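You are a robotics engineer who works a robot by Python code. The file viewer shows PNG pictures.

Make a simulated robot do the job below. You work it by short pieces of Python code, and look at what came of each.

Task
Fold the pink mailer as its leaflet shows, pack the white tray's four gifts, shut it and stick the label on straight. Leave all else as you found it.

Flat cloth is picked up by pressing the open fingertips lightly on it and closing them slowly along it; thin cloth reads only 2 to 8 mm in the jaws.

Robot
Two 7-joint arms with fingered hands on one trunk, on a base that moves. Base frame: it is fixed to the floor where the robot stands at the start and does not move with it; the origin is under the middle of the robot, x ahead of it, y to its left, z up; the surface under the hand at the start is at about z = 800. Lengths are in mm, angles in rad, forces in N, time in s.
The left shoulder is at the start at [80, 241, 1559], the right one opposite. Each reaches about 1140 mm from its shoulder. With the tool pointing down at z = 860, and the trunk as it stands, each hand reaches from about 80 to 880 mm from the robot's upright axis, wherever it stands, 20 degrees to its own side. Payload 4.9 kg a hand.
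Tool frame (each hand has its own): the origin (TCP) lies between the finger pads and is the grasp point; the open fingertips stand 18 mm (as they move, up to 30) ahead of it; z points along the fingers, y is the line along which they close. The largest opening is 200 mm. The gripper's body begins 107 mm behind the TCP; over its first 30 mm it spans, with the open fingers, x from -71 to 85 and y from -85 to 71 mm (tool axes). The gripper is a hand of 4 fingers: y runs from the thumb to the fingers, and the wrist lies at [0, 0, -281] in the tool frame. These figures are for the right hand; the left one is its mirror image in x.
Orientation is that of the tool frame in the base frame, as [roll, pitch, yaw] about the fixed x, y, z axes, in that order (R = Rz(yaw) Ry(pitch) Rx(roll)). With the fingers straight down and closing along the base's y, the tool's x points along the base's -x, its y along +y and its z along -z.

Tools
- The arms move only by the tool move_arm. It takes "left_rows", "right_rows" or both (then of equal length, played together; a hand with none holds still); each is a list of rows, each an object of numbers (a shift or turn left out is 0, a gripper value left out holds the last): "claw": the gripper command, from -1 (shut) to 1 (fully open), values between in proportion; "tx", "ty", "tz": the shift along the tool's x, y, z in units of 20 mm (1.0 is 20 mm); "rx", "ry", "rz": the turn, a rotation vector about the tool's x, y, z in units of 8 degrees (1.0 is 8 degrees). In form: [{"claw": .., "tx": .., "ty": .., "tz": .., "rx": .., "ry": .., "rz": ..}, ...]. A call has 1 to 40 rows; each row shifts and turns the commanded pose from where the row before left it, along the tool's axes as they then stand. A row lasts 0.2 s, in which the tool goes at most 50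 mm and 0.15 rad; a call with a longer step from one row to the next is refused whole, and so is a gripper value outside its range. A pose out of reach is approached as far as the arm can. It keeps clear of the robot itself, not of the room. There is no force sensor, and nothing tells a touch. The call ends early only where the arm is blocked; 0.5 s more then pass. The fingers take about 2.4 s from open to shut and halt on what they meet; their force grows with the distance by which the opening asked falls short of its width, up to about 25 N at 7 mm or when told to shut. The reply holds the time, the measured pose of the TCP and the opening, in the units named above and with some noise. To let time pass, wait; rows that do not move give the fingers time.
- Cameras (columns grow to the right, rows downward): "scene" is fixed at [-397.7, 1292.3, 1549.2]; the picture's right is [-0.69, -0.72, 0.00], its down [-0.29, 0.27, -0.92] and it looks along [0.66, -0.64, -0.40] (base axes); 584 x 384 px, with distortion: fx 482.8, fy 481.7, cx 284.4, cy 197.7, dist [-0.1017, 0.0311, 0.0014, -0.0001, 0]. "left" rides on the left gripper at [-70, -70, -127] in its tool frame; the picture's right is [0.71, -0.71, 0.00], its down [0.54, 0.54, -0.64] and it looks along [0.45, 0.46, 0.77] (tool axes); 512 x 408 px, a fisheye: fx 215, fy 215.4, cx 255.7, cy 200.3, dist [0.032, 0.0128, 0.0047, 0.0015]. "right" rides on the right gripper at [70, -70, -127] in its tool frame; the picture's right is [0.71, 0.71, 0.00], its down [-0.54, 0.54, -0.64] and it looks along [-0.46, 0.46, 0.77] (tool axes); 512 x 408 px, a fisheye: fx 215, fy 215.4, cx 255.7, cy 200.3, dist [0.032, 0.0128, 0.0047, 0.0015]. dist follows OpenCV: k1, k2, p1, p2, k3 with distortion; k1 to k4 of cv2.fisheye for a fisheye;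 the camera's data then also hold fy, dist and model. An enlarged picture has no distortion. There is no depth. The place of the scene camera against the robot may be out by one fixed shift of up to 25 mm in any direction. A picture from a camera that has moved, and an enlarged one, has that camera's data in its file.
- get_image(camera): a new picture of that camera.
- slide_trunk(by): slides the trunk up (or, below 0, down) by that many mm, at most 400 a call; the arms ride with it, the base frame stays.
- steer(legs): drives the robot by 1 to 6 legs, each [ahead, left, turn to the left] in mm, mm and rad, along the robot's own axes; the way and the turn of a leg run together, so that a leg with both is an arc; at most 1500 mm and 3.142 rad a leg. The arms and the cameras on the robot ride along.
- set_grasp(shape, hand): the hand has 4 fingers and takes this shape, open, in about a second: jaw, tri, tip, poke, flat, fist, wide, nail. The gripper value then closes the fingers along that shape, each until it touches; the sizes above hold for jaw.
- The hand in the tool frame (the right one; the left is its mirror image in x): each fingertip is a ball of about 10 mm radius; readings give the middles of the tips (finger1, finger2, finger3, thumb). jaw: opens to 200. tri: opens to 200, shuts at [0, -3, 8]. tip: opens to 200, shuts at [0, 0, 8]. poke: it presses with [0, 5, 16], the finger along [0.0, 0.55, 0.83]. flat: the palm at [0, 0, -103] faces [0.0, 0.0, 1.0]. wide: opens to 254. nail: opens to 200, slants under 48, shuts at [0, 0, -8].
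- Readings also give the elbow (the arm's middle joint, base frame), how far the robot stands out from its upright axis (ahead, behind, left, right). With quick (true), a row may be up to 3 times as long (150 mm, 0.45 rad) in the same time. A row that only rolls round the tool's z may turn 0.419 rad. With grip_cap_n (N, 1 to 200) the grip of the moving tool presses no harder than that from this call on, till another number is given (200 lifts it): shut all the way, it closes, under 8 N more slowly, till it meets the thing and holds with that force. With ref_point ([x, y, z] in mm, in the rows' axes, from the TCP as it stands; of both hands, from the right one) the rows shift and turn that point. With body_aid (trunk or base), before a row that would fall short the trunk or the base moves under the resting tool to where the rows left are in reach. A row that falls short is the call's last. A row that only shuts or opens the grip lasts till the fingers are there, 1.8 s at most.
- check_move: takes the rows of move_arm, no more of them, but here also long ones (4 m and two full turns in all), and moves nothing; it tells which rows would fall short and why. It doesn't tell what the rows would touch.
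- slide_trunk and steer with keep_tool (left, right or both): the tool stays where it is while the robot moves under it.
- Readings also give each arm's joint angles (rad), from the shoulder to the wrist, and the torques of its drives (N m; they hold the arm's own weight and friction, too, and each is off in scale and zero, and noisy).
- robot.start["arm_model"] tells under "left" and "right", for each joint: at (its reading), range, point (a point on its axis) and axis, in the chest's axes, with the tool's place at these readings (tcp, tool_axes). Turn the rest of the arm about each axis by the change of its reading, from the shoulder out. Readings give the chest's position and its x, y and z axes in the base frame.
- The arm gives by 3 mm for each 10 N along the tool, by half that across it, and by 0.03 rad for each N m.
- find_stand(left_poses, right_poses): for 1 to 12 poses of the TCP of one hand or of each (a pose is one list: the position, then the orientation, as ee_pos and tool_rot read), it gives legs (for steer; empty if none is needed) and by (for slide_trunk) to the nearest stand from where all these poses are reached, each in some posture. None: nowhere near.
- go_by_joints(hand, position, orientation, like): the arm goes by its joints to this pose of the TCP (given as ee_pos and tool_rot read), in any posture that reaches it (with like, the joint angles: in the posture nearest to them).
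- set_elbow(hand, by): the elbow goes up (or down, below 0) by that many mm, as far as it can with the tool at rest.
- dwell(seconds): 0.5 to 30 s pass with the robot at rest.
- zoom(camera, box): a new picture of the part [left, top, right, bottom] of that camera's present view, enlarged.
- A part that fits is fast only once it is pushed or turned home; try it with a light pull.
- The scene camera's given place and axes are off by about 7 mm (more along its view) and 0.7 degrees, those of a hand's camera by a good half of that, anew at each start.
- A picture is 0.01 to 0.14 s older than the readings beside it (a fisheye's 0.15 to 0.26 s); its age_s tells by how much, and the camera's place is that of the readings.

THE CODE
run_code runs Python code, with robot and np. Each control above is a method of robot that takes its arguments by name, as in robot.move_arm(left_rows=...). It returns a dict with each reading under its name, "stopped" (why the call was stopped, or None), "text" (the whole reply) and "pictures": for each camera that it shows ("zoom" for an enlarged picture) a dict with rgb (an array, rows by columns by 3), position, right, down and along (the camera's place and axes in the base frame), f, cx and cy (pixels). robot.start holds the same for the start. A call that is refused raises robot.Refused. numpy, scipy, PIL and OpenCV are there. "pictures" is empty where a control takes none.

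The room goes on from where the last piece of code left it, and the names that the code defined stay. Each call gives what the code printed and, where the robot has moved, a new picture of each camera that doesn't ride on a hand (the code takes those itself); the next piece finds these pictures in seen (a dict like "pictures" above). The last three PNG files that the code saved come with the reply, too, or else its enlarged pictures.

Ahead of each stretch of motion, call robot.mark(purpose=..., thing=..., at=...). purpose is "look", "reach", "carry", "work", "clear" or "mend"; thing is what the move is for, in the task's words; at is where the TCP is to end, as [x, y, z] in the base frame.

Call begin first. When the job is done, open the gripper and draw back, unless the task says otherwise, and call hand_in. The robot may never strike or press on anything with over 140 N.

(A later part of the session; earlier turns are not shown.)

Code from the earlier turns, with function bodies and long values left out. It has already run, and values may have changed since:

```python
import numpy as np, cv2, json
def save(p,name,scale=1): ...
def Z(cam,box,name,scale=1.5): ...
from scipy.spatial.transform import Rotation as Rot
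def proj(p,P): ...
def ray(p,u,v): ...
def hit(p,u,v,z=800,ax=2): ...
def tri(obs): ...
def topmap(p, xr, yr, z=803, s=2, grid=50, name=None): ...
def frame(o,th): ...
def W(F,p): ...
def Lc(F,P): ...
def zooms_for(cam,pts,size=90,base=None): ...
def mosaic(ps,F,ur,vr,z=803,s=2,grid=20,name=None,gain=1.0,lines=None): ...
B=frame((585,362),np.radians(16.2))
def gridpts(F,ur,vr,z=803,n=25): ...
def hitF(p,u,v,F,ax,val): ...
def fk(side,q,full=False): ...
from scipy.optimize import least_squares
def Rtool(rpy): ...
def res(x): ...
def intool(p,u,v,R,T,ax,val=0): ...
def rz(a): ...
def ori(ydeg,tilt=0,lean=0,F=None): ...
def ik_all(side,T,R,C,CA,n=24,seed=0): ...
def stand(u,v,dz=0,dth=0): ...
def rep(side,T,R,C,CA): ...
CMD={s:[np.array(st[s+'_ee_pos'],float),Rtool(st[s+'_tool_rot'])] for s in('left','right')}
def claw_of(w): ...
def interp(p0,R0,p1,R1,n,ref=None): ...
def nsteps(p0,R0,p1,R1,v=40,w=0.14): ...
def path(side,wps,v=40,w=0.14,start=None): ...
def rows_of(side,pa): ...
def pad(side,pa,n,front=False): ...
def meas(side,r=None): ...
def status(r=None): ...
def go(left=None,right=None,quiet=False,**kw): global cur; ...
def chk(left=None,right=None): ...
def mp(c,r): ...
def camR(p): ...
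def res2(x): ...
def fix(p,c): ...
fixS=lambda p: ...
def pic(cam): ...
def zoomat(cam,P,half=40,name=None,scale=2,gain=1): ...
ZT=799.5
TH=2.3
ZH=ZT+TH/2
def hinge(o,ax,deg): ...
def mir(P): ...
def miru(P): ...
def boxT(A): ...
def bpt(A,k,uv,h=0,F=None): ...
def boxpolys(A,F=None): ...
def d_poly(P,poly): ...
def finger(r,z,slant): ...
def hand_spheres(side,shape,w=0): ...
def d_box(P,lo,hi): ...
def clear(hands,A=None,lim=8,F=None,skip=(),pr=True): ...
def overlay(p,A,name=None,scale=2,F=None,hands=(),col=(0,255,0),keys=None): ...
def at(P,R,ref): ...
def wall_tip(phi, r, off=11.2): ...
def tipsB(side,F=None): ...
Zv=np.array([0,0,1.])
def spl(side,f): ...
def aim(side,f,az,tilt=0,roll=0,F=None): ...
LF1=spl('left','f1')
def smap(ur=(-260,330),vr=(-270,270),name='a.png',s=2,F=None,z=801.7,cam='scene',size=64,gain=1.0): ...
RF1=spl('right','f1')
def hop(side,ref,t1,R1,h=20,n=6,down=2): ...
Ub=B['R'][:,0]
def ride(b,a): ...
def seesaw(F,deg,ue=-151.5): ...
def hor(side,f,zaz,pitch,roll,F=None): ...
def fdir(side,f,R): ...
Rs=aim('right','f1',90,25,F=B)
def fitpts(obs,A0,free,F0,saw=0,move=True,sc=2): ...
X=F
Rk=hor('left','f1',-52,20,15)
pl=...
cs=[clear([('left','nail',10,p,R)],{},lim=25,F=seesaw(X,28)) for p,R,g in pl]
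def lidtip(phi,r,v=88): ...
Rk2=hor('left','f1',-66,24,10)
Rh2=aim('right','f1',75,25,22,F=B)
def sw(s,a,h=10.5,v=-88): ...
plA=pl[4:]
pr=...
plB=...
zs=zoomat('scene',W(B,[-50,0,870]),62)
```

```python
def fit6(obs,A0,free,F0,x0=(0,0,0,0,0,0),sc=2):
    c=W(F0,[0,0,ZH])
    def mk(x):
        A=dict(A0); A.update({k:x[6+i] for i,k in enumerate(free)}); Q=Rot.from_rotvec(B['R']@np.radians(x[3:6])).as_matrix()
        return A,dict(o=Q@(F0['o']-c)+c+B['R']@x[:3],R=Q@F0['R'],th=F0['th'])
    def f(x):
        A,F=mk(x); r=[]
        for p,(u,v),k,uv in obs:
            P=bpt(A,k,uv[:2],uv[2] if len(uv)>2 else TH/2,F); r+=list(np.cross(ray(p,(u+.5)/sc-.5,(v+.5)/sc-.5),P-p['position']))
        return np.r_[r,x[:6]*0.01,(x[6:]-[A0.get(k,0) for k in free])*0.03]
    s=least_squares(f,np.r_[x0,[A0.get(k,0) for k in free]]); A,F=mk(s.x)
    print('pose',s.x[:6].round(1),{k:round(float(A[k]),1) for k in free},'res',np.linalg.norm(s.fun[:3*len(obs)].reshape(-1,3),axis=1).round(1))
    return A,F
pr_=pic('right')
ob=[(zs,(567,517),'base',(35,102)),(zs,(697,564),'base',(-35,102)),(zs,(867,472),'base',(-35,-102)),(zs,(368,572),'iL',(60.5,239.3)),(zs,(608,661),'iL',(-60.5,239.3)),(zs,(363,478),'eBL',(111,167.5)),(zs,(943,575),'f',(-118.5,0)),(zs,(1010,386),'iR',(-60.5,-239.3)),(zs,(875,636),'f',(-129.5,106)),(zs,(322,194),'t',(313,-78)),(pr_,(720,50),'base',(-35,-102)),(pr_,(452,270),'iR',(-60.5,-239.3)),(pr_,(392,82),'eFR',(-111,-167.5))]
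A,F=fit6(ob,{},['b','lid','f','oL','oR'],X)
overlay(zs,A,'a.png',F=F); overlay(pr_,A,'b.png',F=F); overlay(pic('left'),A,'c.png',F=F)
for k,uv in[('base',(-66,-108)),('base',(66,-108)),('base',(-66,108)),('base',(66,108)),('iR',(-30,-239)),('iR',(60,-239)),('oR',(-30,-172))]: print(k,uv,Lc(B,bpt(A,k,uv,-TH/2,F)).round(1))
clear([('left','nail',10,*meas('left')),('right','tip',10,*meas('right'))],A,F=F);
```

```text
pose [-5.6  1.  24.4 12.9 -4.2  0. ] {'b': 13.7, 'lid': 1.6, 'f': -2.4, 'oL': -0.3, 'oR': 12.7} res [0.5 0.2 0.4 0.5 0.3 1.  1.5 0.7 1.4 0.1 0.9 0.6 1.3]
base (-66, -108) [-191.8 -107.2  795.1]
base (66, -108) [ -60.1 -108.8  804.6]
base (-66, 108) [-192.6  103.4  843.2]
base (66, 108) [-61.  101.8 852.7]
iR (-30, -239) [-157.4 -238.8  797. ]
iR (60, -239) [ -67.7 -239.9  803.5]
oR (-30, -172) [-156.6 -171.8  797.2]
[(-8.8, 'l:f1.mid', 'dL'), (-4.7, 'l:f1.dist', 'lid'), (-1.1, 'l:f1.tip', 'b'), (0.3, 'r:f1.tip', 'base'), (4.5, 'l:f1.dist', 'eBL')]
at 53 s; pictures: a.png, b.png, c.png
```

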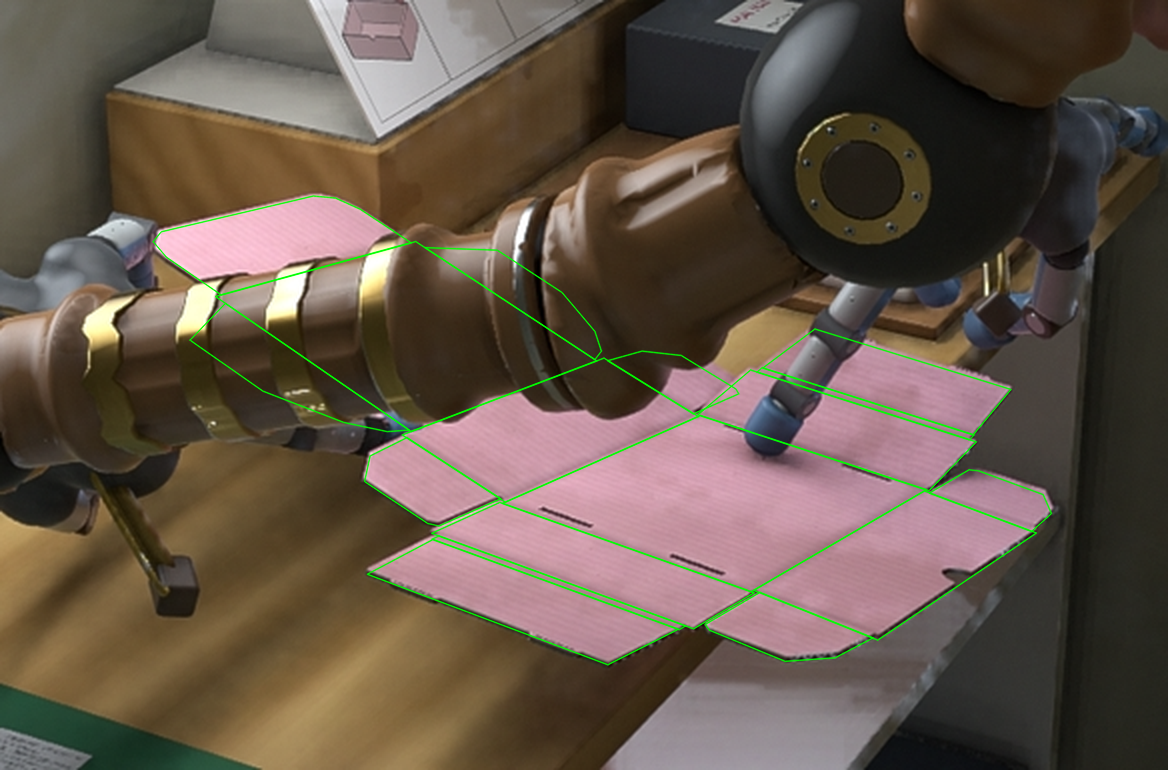

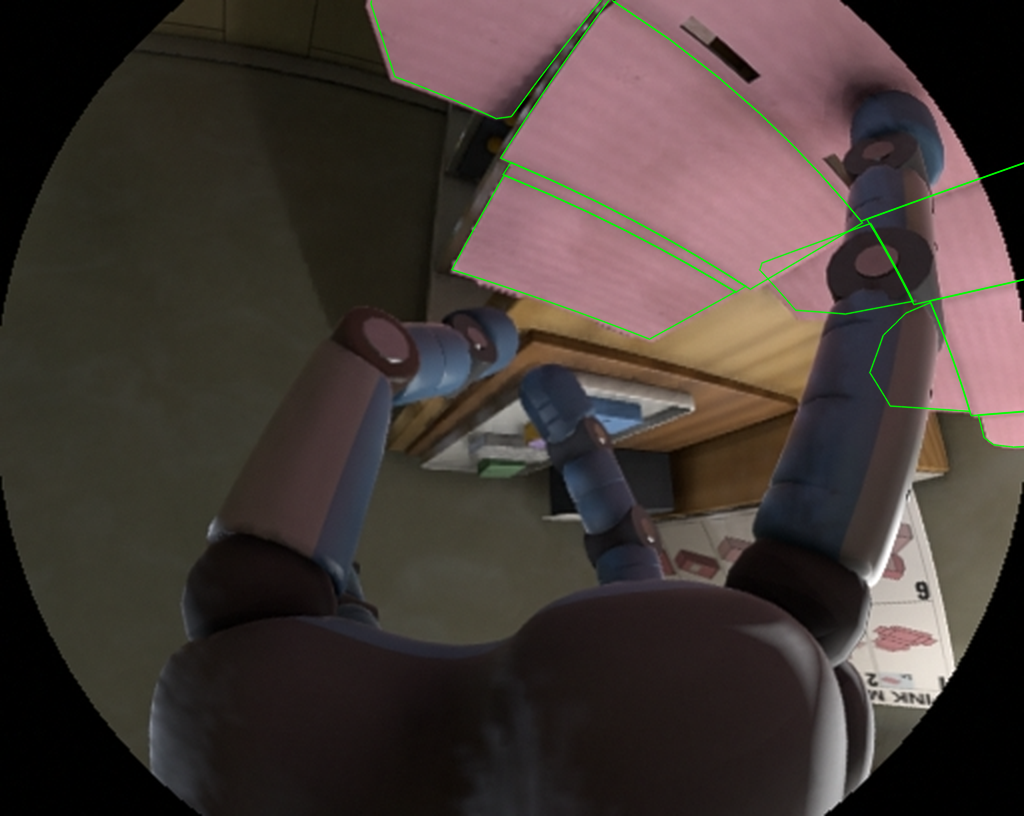

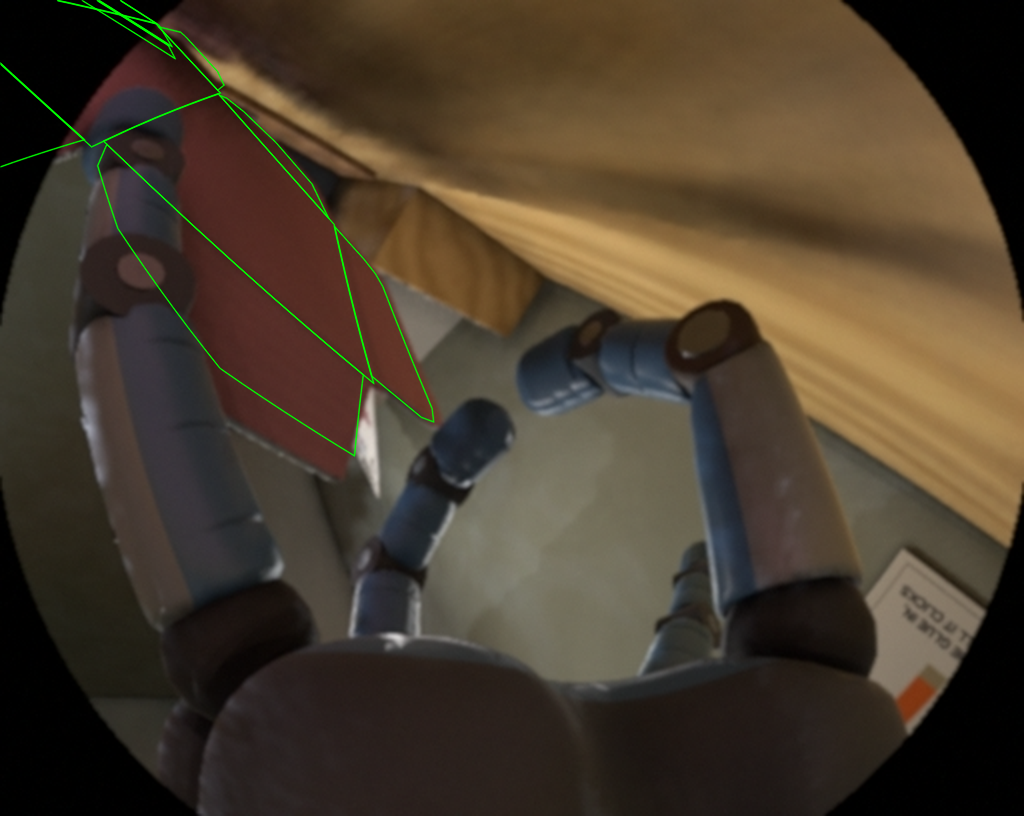

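```python
X=frame(X['o']-4*Ub,X['th'])
Rh3=aim('right','f1',25,28,8,F=B)
p0,R0=CMD['right']; t0=p0+R0@RF1
pr=path('right',[dict(p=at(t0+38*Zv,R0,RF1),n=3),dict(p=at(W(B,[-82,15,862]),Rh3,RF1),R=Rh3,ref=RF1,n=7)])
pl=path('left',[dict(p=CMD['left'][0]-12*Zv+4*Ub,n=3)])
for p,R,g in pr[2::2]+pr[-1:]: clear([('left','nail',10,*pl[-1][:2]),('right','tip',10,p,R)],dict(b=3),lim=14,F=seesaw(X,19))
robot.mark(purpose='mend',thing='pink mailer back wall',at=list(pr[-1][0]))
go(pl,pr); print(tipsB('left',B)[0],tipsB('right',B)[0])
zs=zoomat('scene',W(B,[-50,0,870]),62); overlay(zs,{},'a.png',F=seesaw(X,19))
pr_=pic('right'); overlay(pr_,{},'b.png',F=seesaw(X,19));
```

```text
[(-12.2, 'l:f1.mid', 'dL'), (-5.6, 'l:f1.dist', 'lid'), (7.6, 'l:f1.tip', 'b')]
[(-12.2, 'l:f1.mid', 'dL'), (-5.6, 'l:f1.dist', 'lid'), (7.6, 'l:f1.tip', 'b')]
[(-12.2, 'l:f1.mid', 'dL'), (-5.6, 'l:f1.dist', 'lid'), (7.6, 'l:f1.tip', 'b')]
[(-12.2, 'l:f1.mid', 'dL'), (-5.6, 'l:f1.dist', 'lid'), (7.6, 'l:f1.tip', 'b')]
[(-12.2, 'l:f1.mid', 'dL'), (-5.6, 'l:f1.dist', 'lid'), (7.6, 'l:f1.tip', 'b')]
t 58.4 stopped: None
left B [151.4 120.4 872.4] err [-1.4 -1.6  1.7] [-0.5  0.   0. ] w 10.4 tips [[-139.5, -0.4, -7.1], [0.1, 15.7, -7.7], [145.9, -0.5, -12.5], [0.6, -15.2, -7.8]] 
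    q [0.267, 0.412, -0.098, 0.817, 1.283, -1.234, -1.986] tq [-0.29, 26.18, 2.42, 11.31, 1.89, -0.72, 0.36] elbow [-324.  282. 1166.]
right B [-207.6  -36.2  922.9] err [-1.5 -2.1  4.2] [0.5 0.3 0.5] w 10.6 tips [[145.1, 0.1, -13.1], [-0.4, 15.4, 8.3], [-146.4, 0.1, -13.0], [0.4, -15.1, 7.9]] 
    q [1.478, -0.675, -1.484, 1.625, -1.007, -1.939, 1.087] tq [0.25, -17.81, -8.17, 11.71, -1.12, -0.82, 0.19] elbow [-518.   28. 1206.]
[ 19.3  79.4 853.2] [-83.3  15.  866.7]
at 58 s; pictures: scene, a.png, b.png
```

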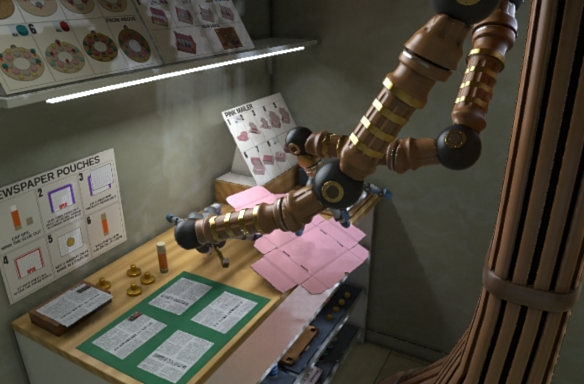

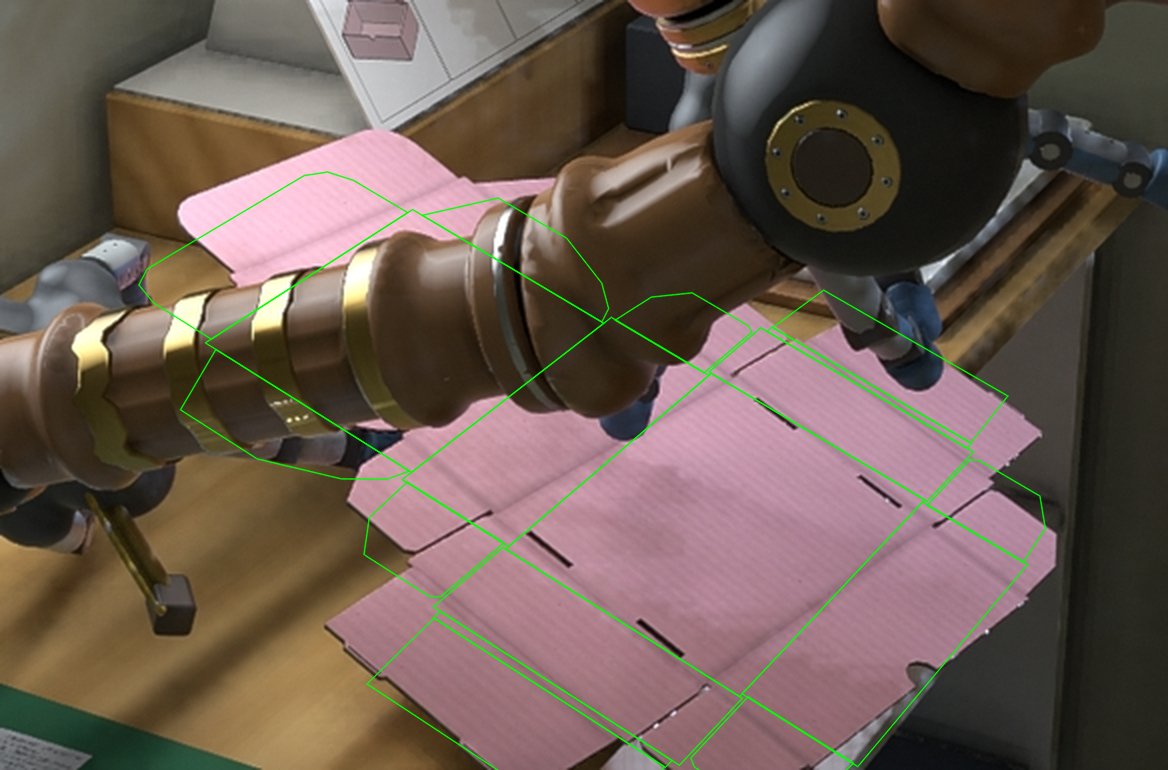

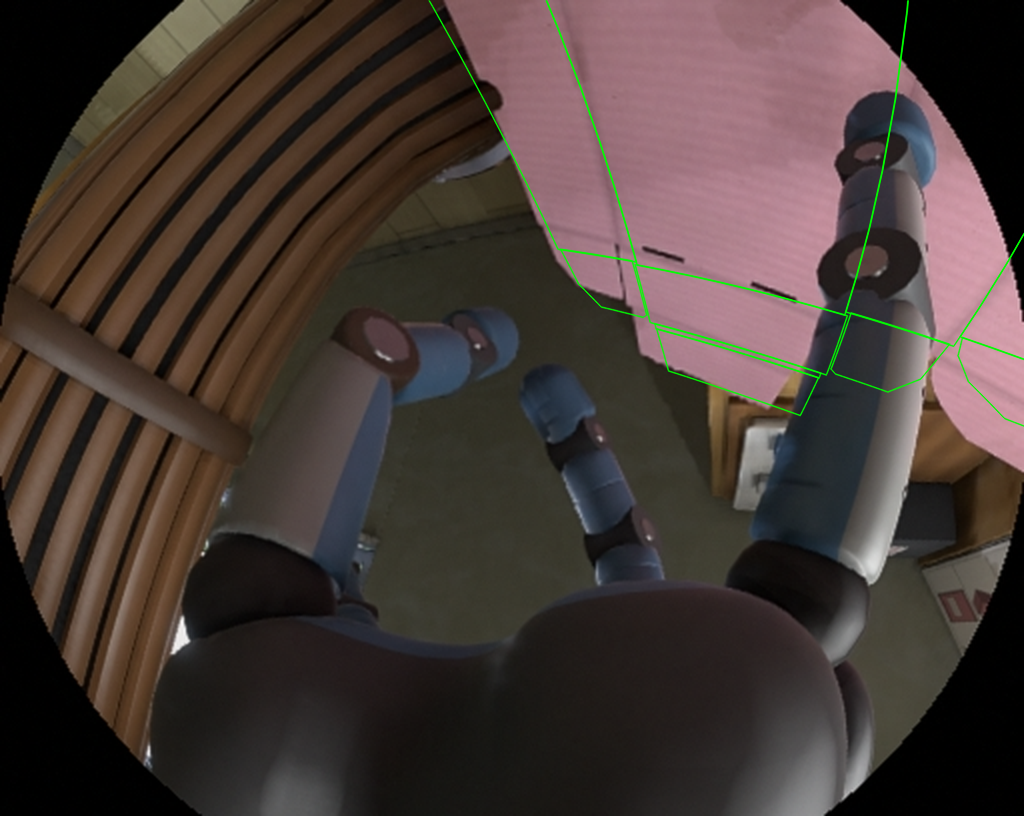

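```python
ob=[(zs,(550,549),'base',(35,102)),(zs,(660,637),'base',(-35,102)),(zs,(880,491),'base',(-35,-102)),(zs,(776,413),'base',(35,-102)),(zs,(325,625),'iL',(60.5,239.3)),(zs,(347,499),'eBL',(111,167.5)),(zs,(909,670),'f',(-118.5,0)),(zs,(1041,434),'iR',(-60.5,-239.3)),(zs,(232,275),'lid',(257.7,97.5)),(zs,(462,178),'lid',(257.7,-97.5)),(pr_,(663,254),'base',(-35,-102)),(pr_,(774,291),'base',(35,-102)),(pr_,(643,354),'iR',(-60.5,-239.3)),(pr_,(769,408),'iR',(60.5,-239.3))]
A,F=fit6(ob,{},['b','lid','f','oL','oR'],X)
overlay(zs,A,'a.png',F=F); overlay(pr_,A,'b.png',F=F); overlay(pic('left'),A,'c.png',F=F)
for k,uv in[('base',(-66,-108)),('base',(66,-108)),('base',(-66,108)),('base',(66,108)),('iR',(-30,-239)),('iL',(-30,239))]: print(k,uv,Lc(B,bpt(A,k,uv,-TH/2,F)).round(1))
clear([('left','nail',10,*meas('left')),('right','tip',10,*meas('right'))],A,F=F,lim=30);
print(Lc(F,W(B,tipsB('left',B)[0])),Lc(F,W(B,tipsB('right',B)[0])))
```

```text
pose [ -0.9   2.3  11.1   2.4 -21.4  -6.6] {'b': 1.2, 'lid': 0.7, 'f': -4.1, 'oL': -0.8, 'oR': 0.7} res [0.3 0.6 1.1 1.  0.8 1.2 1.9 1.7 0.7 1.3 0.5 0.4 1.9 0.9]
base (-66, -108) [-198.  -100.6  780.1]
base (66, -108) [ -76.1 -116.9  827.8]
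base (-66, 108) [-174.7  113.7  793.6]
base (66, 108) [-52.7  97.4 841.3]
iR (-30, -239) [-179.5 -235.1  786.4]
iL (-30, 239) [-126.6  239.2  813.1]
[(-4.6, 'l:f1.mid', 'dL'), (2.2, 'l:f1.dist', 'b'), (2.8, 'l:f1.tip', 'lid'), (3.4, 'l:f1.dist', 'eBL'), (17.6, 'l:th.prox', 'table'), (23.4, 'r:f1.tip', 'base'), (24.9, 'r:f1.tip', 'b')]
[139.04257482  98.69672353 784.49027078] [ 57.06393652  24.55252158 835.85670125]
at 58 s; pictures: a.png, b.png, c.png
```

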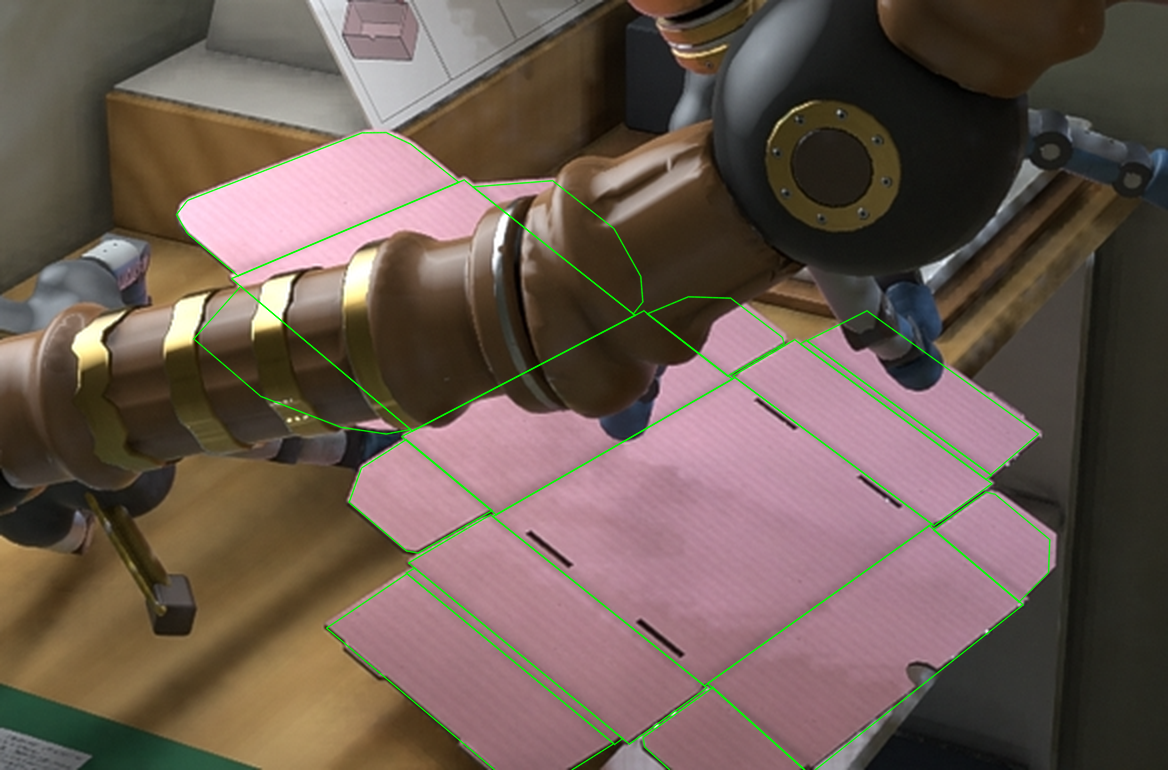

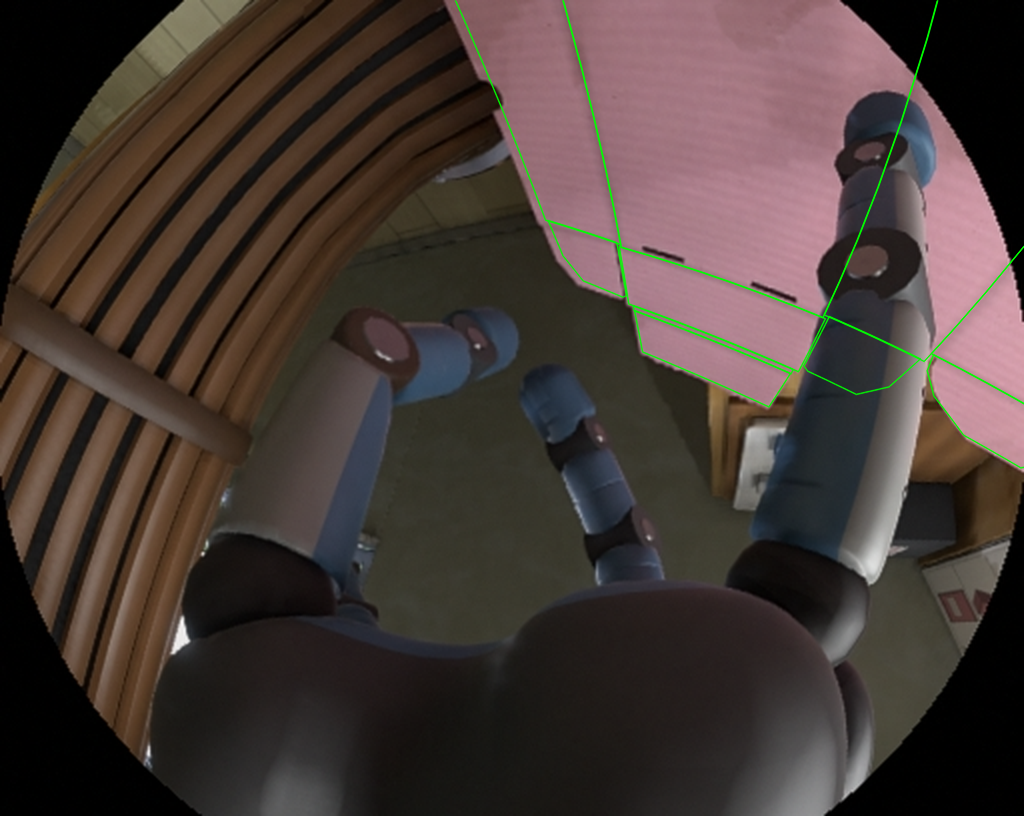

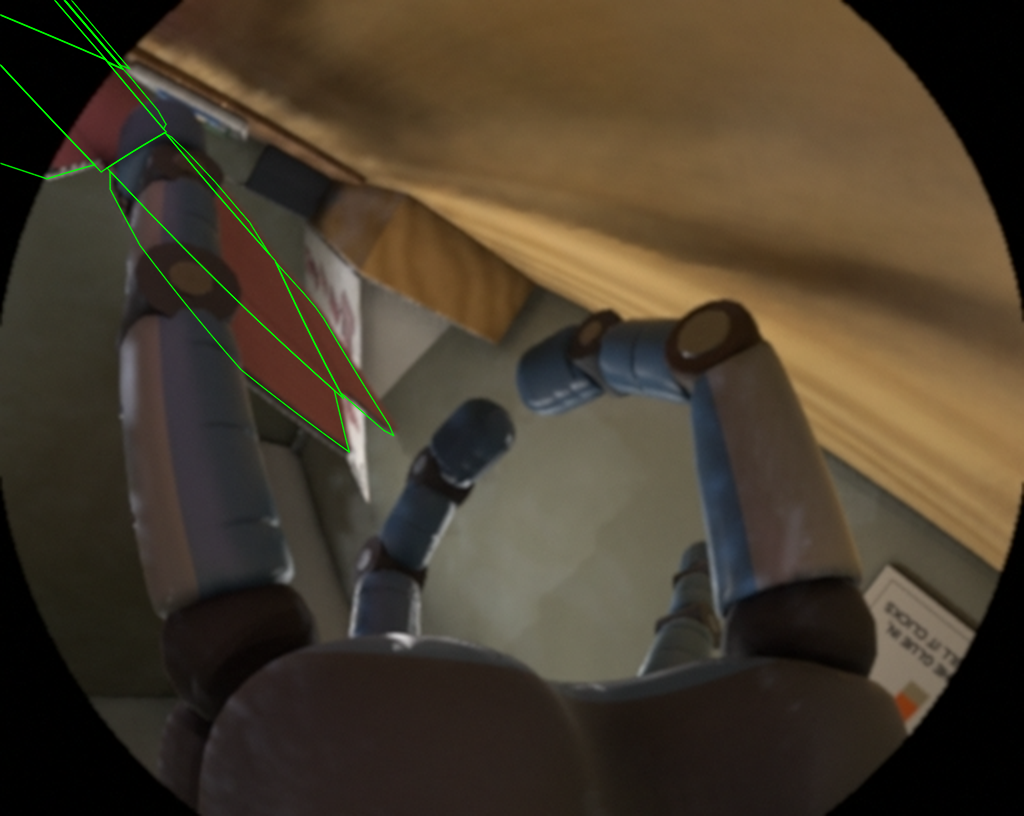

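```python
X=frame(W(B,[-124.5,-1.5,0]),B['th']-np.radians(7))
Rk3=hor('left','f1',-76,26,10); Rh4=aim('right','f1',20,24,8,F=B)
pr=path('right',[dict(p=at(W(B,[-78,17,836]),Rh3,RF1),n=2),dict(p=at(W(X,[52,28,805]),Rh4,RF1),R=Rh4,ref=RF1,n=6)])
pl=path('left',[dict(p=at(W(B,[17,80,856]),Rk3,LF1),R=Rk3,ref=LF1,n=8),dict(p=at(lidtip(62,84,82),Rk3,LF1),n=4)])
for p,R,g in pl[3::4]: clear([('left','nail',10,p,R),('right','tip',10,*pr[-1][:2])],None,lim=20)
clear([('left','nail',10,*pl[-1][:2]),('right','tip',10,*pr[-1][:2])],dict(b=62),lim=20)
robot.mark(purpose='work',thing='pink mailer back wall',at=list(pl[-1][0]))
go(pl,pr); print(tipsB('left')[0],tipsB('right')[0])
zs=zoomat('scene',W(B,[-50,0,870]),62); overlay(zs,dict(b=62),'a.png')
pr_=pic('right'); overlay(pr_,dict(b=62),'b.png'); pl_=pic('left'); overlay(pl_,dict(b=62),'c.png');
```

```text
[(-4.7, 'r:f1.tip', 'table'), (19.1, 'l:th.prox', 'table')]
[(-4.7, 'r:f1.tip', 'table')]
[(-4.7, 'r:f1.tip', 'table')]
[(-7.0, 'r:f1.tip', 'base'), (-4.7, 'r:f1.tip', 'table'), (-0.3, 'l:f1.tip', 'lid'), (2.2, 'l:f1.dist', 'dL'), (3.5, 'r:f1.tip', 'b'), (12.0, 'l:f1.tip', 'b')]
t 61.3 stopped: None
left B [142.6  78.9 889.2] err [-1.2 -0.2  2.3] [-0.3 -0.7 -0.3] w 10.4 tips [[-145.0, 3.3, -11.5], [0.1, 15.7, -7.7], [145.9, -0.5, -12.5], [0.6, -15.2, -7.8]] 
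    q [0.227, 0.473, -0.15, 0.791, 1.246, -1.325, -1.993] tq [-2.18, 26.84, 2.62, 11.74, 2.18, -1.59, 0.68] elbow [-297.  278. 1180.]
right B [-203.1  -20.2  856.4] err [-2.7  0.4  4.1] [ 0.8 -1.  -0.2] w 10.6 tips [[147.3, -2.6, -13.7], [-0.4, 15.4, 8.3], [-146.4, 0.1, -13.0], [0.4, -15.1, 7.9]] 
    q [1.513, -0.799, -1.286, 1.527, -1.07, -1.644, 1.162] tq [0.86, -20.09, -8.85, 8.27, -0.67, -0.2, -0.01] elbow [-509.   67. 1236.]
[114.3  80.2 873. ] [ 51.9  32.2 812.2]
at 61 s; pictures: scene, a.png, b.png, c.png
```

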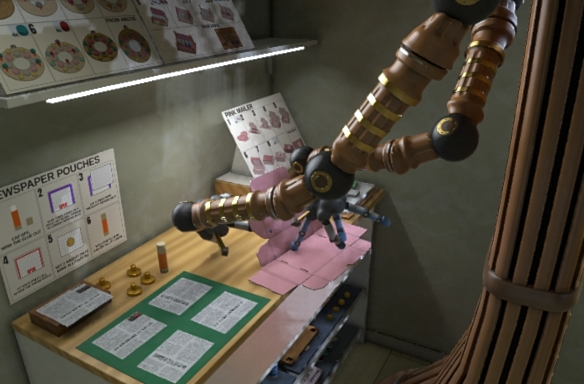

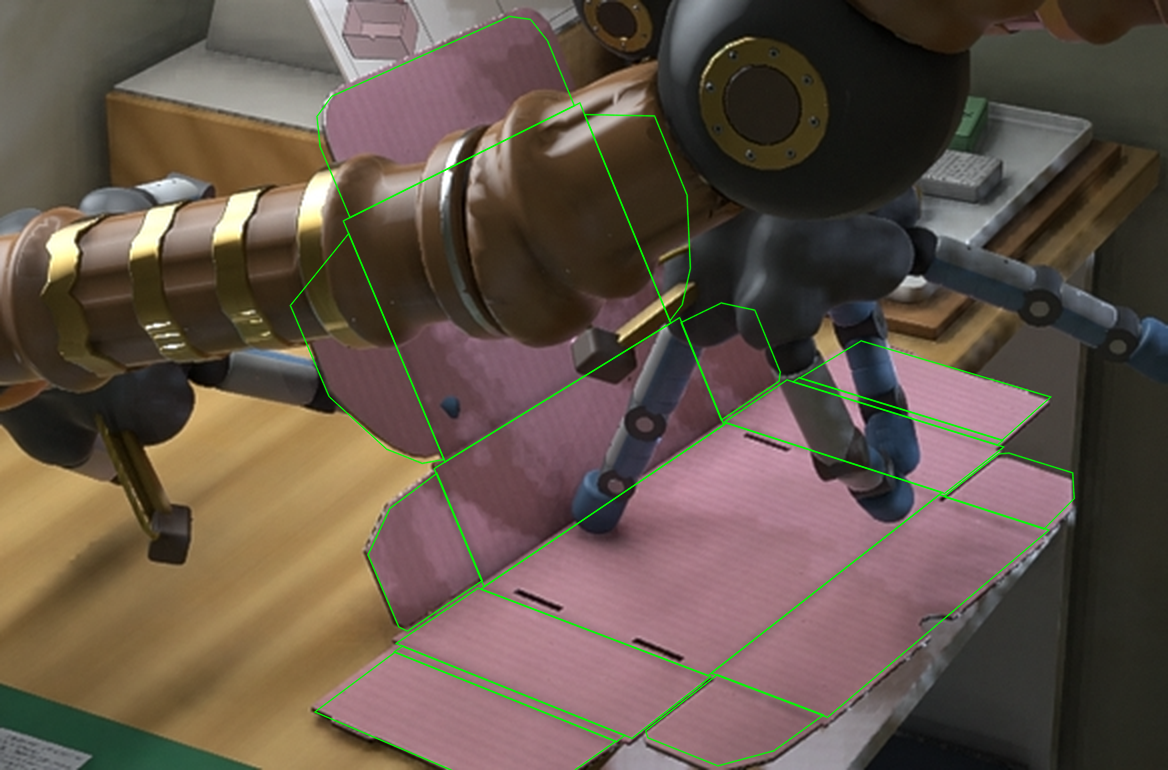

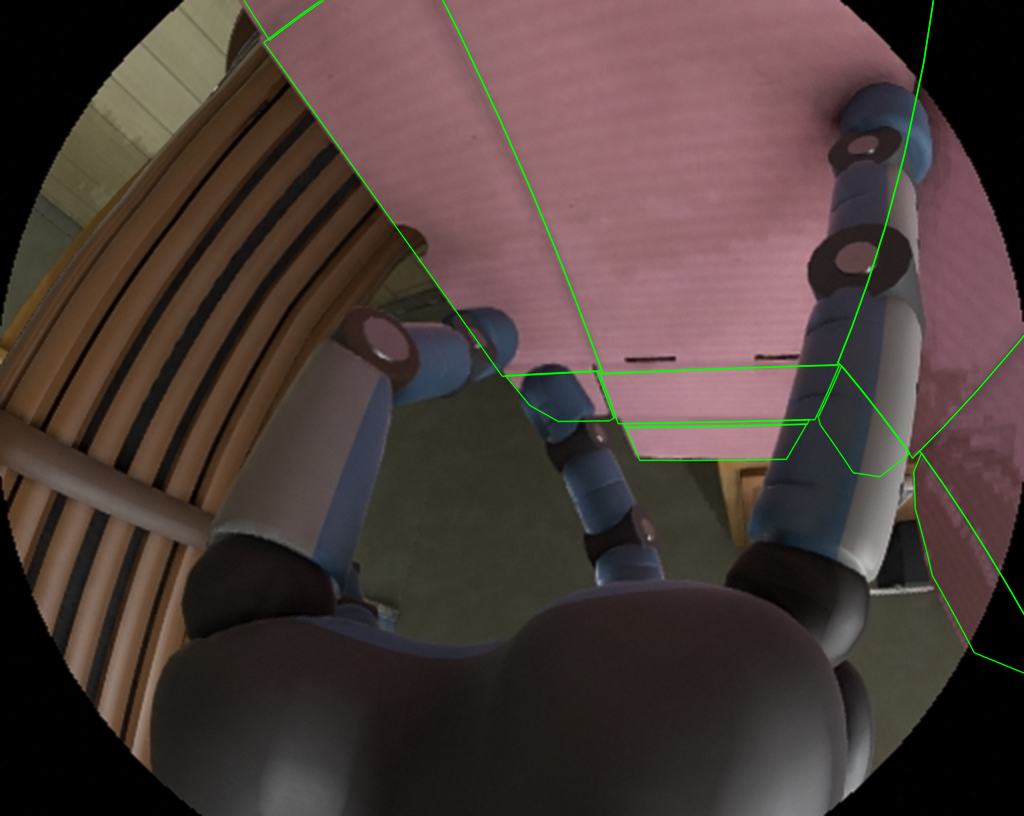

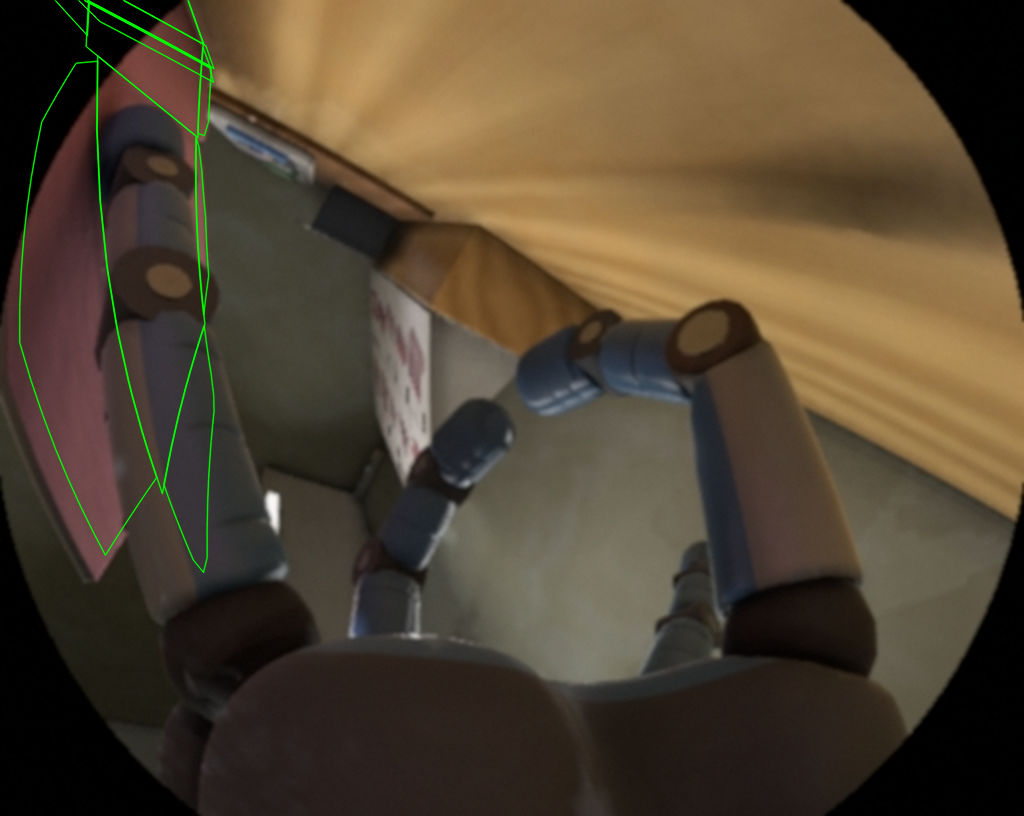

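```python
out=[]
for az in(20,35,50,65):
 for tl in(10,16,22,28):
  for ro in(0,10,20,30,40):
    Rt=aim('right','f1',az,tl,ro,F=B); pt=at(W(X,[48,30,812]),Rt,RF1)
    c=[c for c in clear([('right','tip',10,pt,Rt)],dict(b=122),lim=40,pr=False) if c[1] not in('r:f1.tip','r:f1.dist','r:f1.mid')]
    out.append((min([d for d,_,_ in c]+[40]),az,tl,ro,fdir('right','f1',Rt),c[:2]))
for o in sorted([o for o in out if o[0]>-3],key=lambda o:-o[4][1])[:10]: print(o)
for phi,r in[(80,78),(100,70),(112,62),(122,56)]:
    t=bpt(dict(b=phi),'b',(66.5+r,72),-11.2)
    print(phi,Lc(X,t).round(),end=' '); clear([('left','nail',10,at(t,Rk3,LF1),Rk3)],dict(b=phi),lim=20)
```

```text
80 [ 91.  72. 876.] [(-0.4, 'l:f1.tip', 'lid'), (7.0, 'l:f1.tip', 'b'), (8.0, 'l:f1.mid', 'dL')]
100 [ 65.  72. 872.] [(-0.4, 'l:f1.tip', 'lid'), (1.5, 'l:f1.tip', 'b'), (10.7, 'l:f1.dist', 'dL'), (19.7, 'l:f1.dist', 'eBL')]
112 [ 54.  72. 862.] [(-0.4, 'l:f1.tip', 'b'), (-0.4, 'l:f1.tip', 'lid'), (11.7, 'l:f1.dist', 'dL'), (16.8, 'l:f1.mid', 'eBL')]
122 [ 46.  72. 854.] [(-0.4, 'l:f1.tip', 'b'), (1.7, 'l:f1.tip', 'lid'), (12.9, 'l:f1.dist', 'dL'), (16.6, 'l:f1.mid', 'eBL'), (19.5, 'l:th.prox', 'table')]
at 61 s; pictures: none, as the robot has not moved
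```

```python
for o in sorted(out,key=lambda o:-o[0])[:6]: print(o)
out=[]
for uu in(48,35,20):
 for az in(0,35,60,85):
  for tl in(8,14,20,28):
   for ro in(0,15,30,45):
    Rt=aim('right','f1',az,tl,ro,F=B); pt=at(W(X,[uu,30,812]),Rt,RF1)
    c=[c for c in clear([('right','tip',10,pt,Rt)],dict(b=120),lim=40,pr=False) if c[1] not in('r:f1.tip','r:f1.dist') and not(c[1]=='r:f1.mid' and c[2]=='base')]
    out.append((min([d for d,_,_ in c]+[40]),uu,az,tl,ro,float(fdir('right','f1',Rt)[1]),c[:2]))
for uu in(48,35,20):
    for o in sorted([o for o in out if o[1]==uu],key=lambda o:-o[0])[:5]: print(o)
```

```text
(-3.7, 35, 16, 40, (np.float64(-15.0), np.float64(43.0)), [(-3.7, 'r:palm', 'lid'), (-2.5, 'r:palm', 't')])
(-5.3, 20, 10, 40, (np.float64(-24.0), np.float64(39.0)), [(-5.3, 'r:th.tip', 'f'), (5.9, 'r:palm', 'lid')])
(-5.3, 35, 10, 40, (np.float64(-9.0), np.float64(39.0)), [(-5.3, 'r:th.tip', 'f'), (-4.2, 'r:th.tip', 'base')])
(-5.3, 50, 10, 40, (np.float64(6.0), np.float64(39.0)), [(-5.3, 'r:th.tip', 'base'), (-2.7, 'r:palm', 'lid')])
(-6.3, 20, 16, 40, (np.float64(-30.0), np.float64(43.0)), [(-6.3, 'r:palm', 'lid'), (-3.6, 'r:palm', 't')])
(-7.1, 20, 10, 30, (np.float64(-17.0), np.float64(46.0)), [(-7.1, 'r:palm', 'lid'), (-5.1, 'r:palm', 't')])
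(5.9, 48, 35, 20, 45, 40.0, [(5.9, 'r:palm', 'lid'), (7.8, 'r:palm', 't')])
(3.5, 48, 60, 14, 45, 38.0, [(3.5, 'r:palm', 'lid'), (4.2, 'r:palm', 't')])
(0.6, 48, 35, 14, 45, 38.0, [(0.6, 'r:th.tip', 'f'), (13.2, 'r:f1.mid', 'lid')])
(0.2, 48, 60, 20, 45, 40.0, [(0.2, 'r:palm', 'lid'), (0.2, 'r:palm', 't')])
(-4.2, 48, 0, 14, 45, 38.0, [(-4.2, 'r:palm', 'dL'), (-3.2, 'r:palm', 'lid')])
(11.4, 35, 60, 20, 45, 40.0, [(11.4, 'r:palm', 't'), (11.8, 'r:palm', 'lid')])
(11.3, 35, 35, 20, 45, 40.0, [(11.3, 'r:th.tip', 'f'), (17.2, 'r:palm', 'lid')])
(6.8, 35, 60, 14, 45, 38.0, [(6.8, 'r:th.tip', 'oR'), (12.9, 'r:th.prox', 'f')])
(6.0, 35, 60, 28, 45, 43.0, [(6.0, 'r:palm', 't'), (7.5, 'r:palm', 'lid')])
(4.1, 35, 35, 28, 45, 43.0, [(4.1, 'r:palm', 'lid'), (4.7, 'r:palm', 't')])
(19.0, 20, 60, 28, 45, 43.0, [(19.0, 'r:palm', 't'), (22.2, 'r:palm', 'lid')])
(17.1, 20, 35, 28, 45, 43.0, [(17.1, 'r:palm', 'lid'), (17.1, 'r:palm', 't')])
(11.3, 20, 35, 20, 45, 40.0, [(11.3, 'r:th.tip', 'f'), (30.2, 'r:palm', 'lid')])
(11.3, 20, 60, 20, 45, 40.0, [(11.3, 'r:th.tip', 'f'), (17.2, 'r:th.tip', 'eFR')])
(6.2, 20, 0, 14, 30, 49.0, [(6.2, 'r:th.tip', 'f'), (7.9, 'r:palm', 'lid')])
at 61 s; pictures: none, as the robot has not moved
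```

```python
Rh5=aim('right','f1',38,21,36,F=B)
def walltip(phi,r,v=72): return bpt(dict(b=phi),'b',(66.5+r,v),-11.2)
pl=path('left',[dict(p=at(walltip(phi,r),Rk3,LF1),n=n) for phi,r,n in[(75,78,3),(88,70,3),(100,62,3),(114,56,4)]])
pr=path('right',[dict(p=at(W(X,[49,29,805]),Rh5,RF1),R=Rh5,ref=RF1,n=8)])
chk(pl,pr)
clear([('left','nail',10,*pl[-1][:2]),('right','tip',10,*pr[-1][:2])],dict(b=114),lim=20)
robot.mark(purpose='work',thing='pink mailer back wall',at=list(pl[-1][0]))
go(pl,pr); print(tipsB('left')[0],tipsB('right')[0])
zs=zoomat('scene',W(B,[-80,0,880]),62); overlay(zs,dict(b=114),'a.png')
pr_=pic('right'); overlay(pr_,dict(b=114),'b.png'); pl_=pic('left'); overlay(pl_,dict(b=114),'c.png');
```

```text
every row is in reach
left fingertips at the last pose, as now bent (base frame): [[508.0, 404.0, 861.0], [638.0, 457.0, 893.0], [765.0, 531.0, 904.0], [636.0, 471.0, 866.0]]
right fingertips at the last pose, as now bent (base frame): [[505.0, 365.0, 808.0], [418.0, 249.0, 844.0], [299.0, 175.0, 893.0], [398.0, 263.0, 826.0]]
[(-6.9, 'r:f1.tip', 'base'), (-4.6, 'r:f1.tip', 'table'), (-0.4, 'l:f1.tip', 'b'), (1.7, 'l:f1.tip', 'lid'), (2.8, 'r:f1.tip', 'b'), (7.6, 'r:palm', 'lid'), (9.8, 'r:palm', 't'), (11.2, 'r:th.tip', 'f'), (12.3, 'l:f1.dist', 'dL'), (16.1, 'l:f1.mid', 'eBL'), (31.8, 'f1.tip', 'f1.mid')]
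t 64.4 stopped: None
left B [ 82.1  77.2 876.8] err [0.9 0.5 3.1] [-0.6  0.7 -0.1] w 10.4 tips [[-142.2, -0.8, -8.7], [0.1, 15.7, -7.7], [145.9, -0.5, -12.5], [0.6, -15.2, -7.8]] 
    q [0.265, 0.3, -0.148, 1.021, 1.201, -1.368, -1.92] tq [-2.12, 19.21, 1.64, 10.25, 0.97, -1.24, 0.07] elbow [-368.  268. 1141.]
right B [-201.2  -44.3  839.9] err [-4.4  1.3  2.1] [0.4 0.5 1.3] w 10.6 tips [[152.4, -0.1, -19.8], [-0.4, 15.4, 8.3], [-146.4, 0.1, -13.0], [0.4, -15.1, 7.9]] 
    q [1.199, -0.63, -1.351, 1.415, -1.328, -1.496, 1.407] tq [1.56, -14.96, -7.18, 13.82, -2.35, 0.16, 0.61] elbow [-588.    4. 1191.]
[ 57.8  70.9 859.6] [ 47.3  41.7 810. ]
at 64 s; pictures: scene, a.png, b.png, c.png
```

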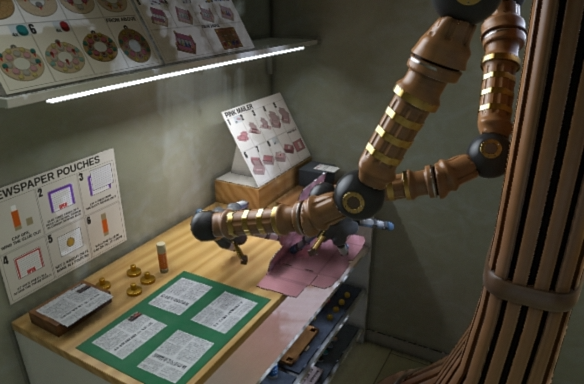

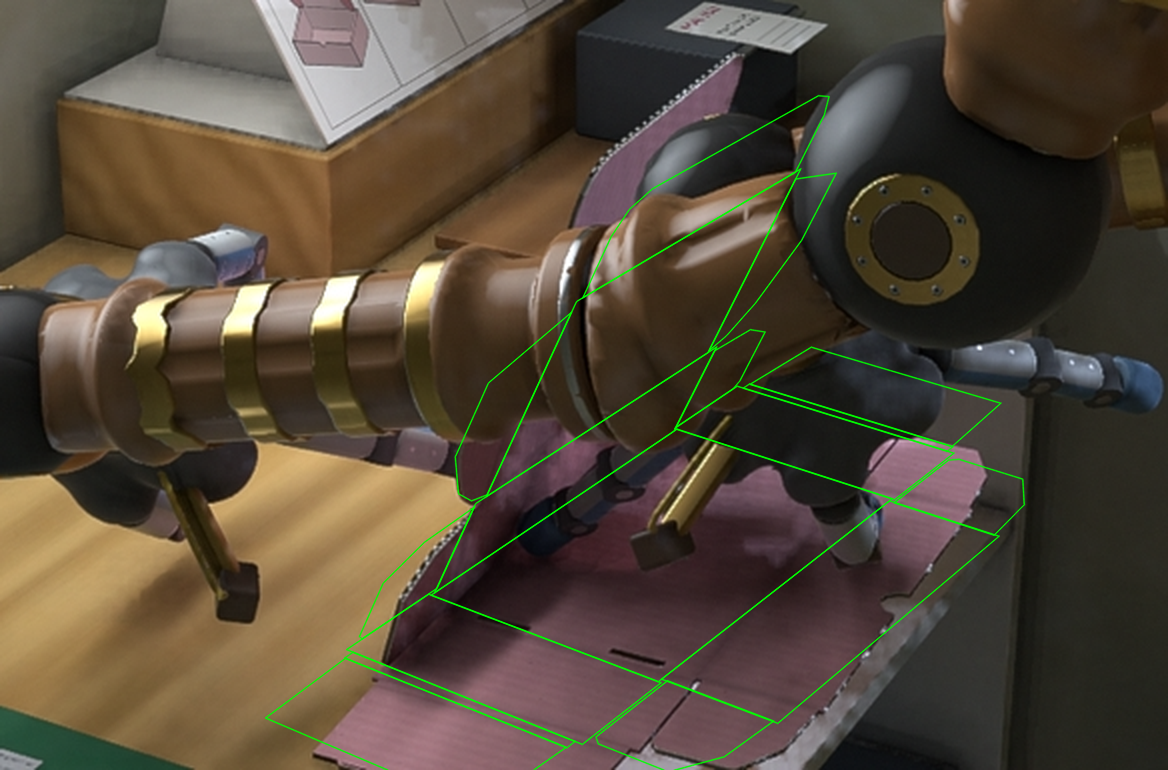

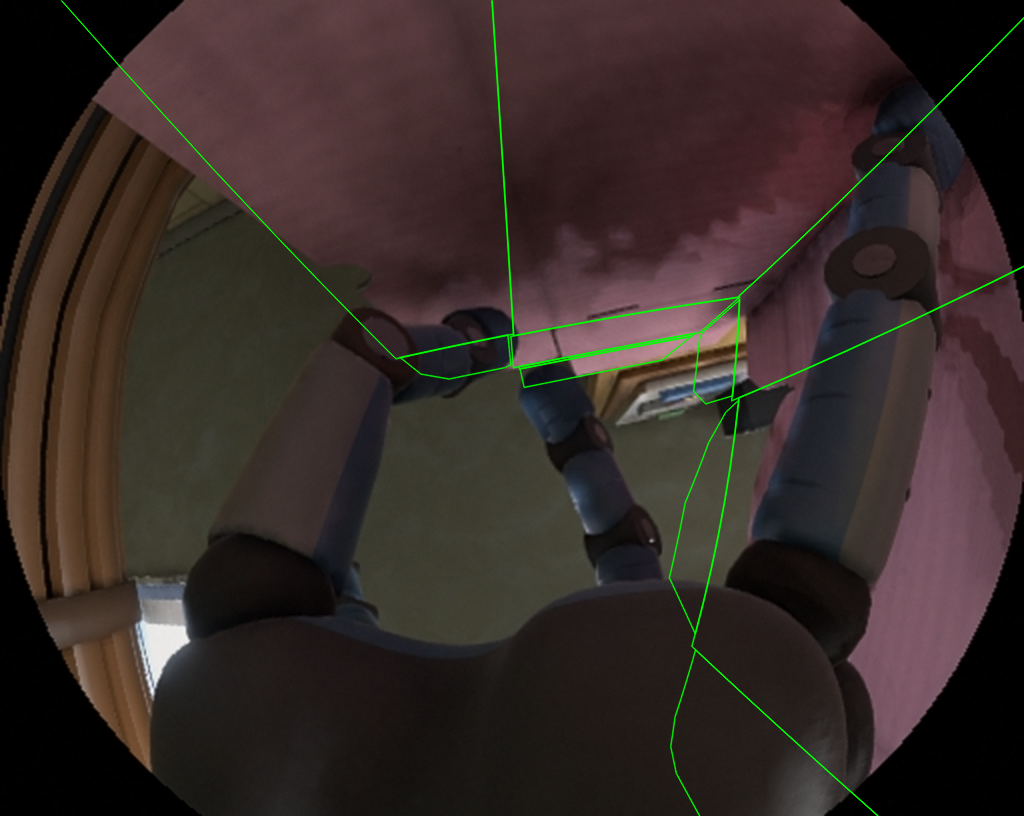

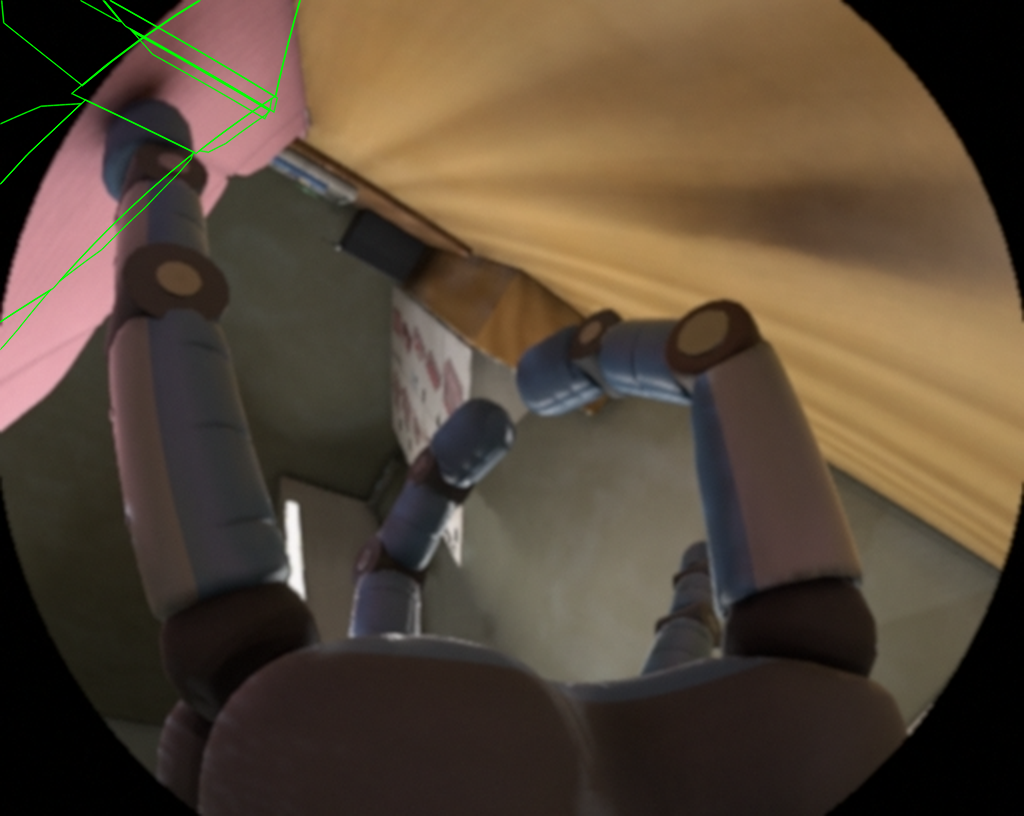

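```python
ob=[(zs,(637,657),'base',(-35,102)),(zs,(528,628),'base',(21.3,102)),(zs,(314,753),'iL',(60.5,239.3)),(zs,(882,602),'f',(-118.5,0)),(zs,(600,162),'t',(315,72,0)),(zs,(398,603),'eBL',(111,167.5,0)),(zs,(372,680),'oL',(68,172)),(pr_,(613,312),'base',(-35,-102)),(pl_,(228,177),'b',(129.7,-106,-1)),(zs,(737,54),'t',(315,-72,0))]
A,F=fit6(ob,dict(b=110),['b','lid','f'],X,x0=(0,0,0,0,0,10))
overlay(zs,A,'a.png',F=F); overlay(pr_,A,'b.png',F=F); overlay(pl_,A,'c.png',F=F)
print(Lc(F,W(B,tipsB('left',B)[0])),Lc(F,W(B,tipsB('right',B)[0])))
def flatF(F):
    c=W(F,[0,0,ZH]); return frame(c,np.arctan2(F['R'][1,0],F['R'][0,0]))
def show(F): print('box at B',Lc(B,F['o']).round(1),'turn',np.degrees(F['th']-B['th']).round(1))
show(flatF(F))
```

```text
pose [ 5.1 -0.6 -2.1 -0.9 -0.7  8.8] {'b': 106.4, 'lid': -1.0, 'f': -0.0} res [1.6 1.  1.6 0.7 2.4 1.4 1.6 2.5 1.1 2.3]
[ 63.74941307  61.04035037 861.80393717] [ 48.28717339  34.48115844 811.9868872 ]
box at B [-119.4   -2.1    0. ] turn 1.8
at 64 s; pictures: a.png, b.png, c.png
```

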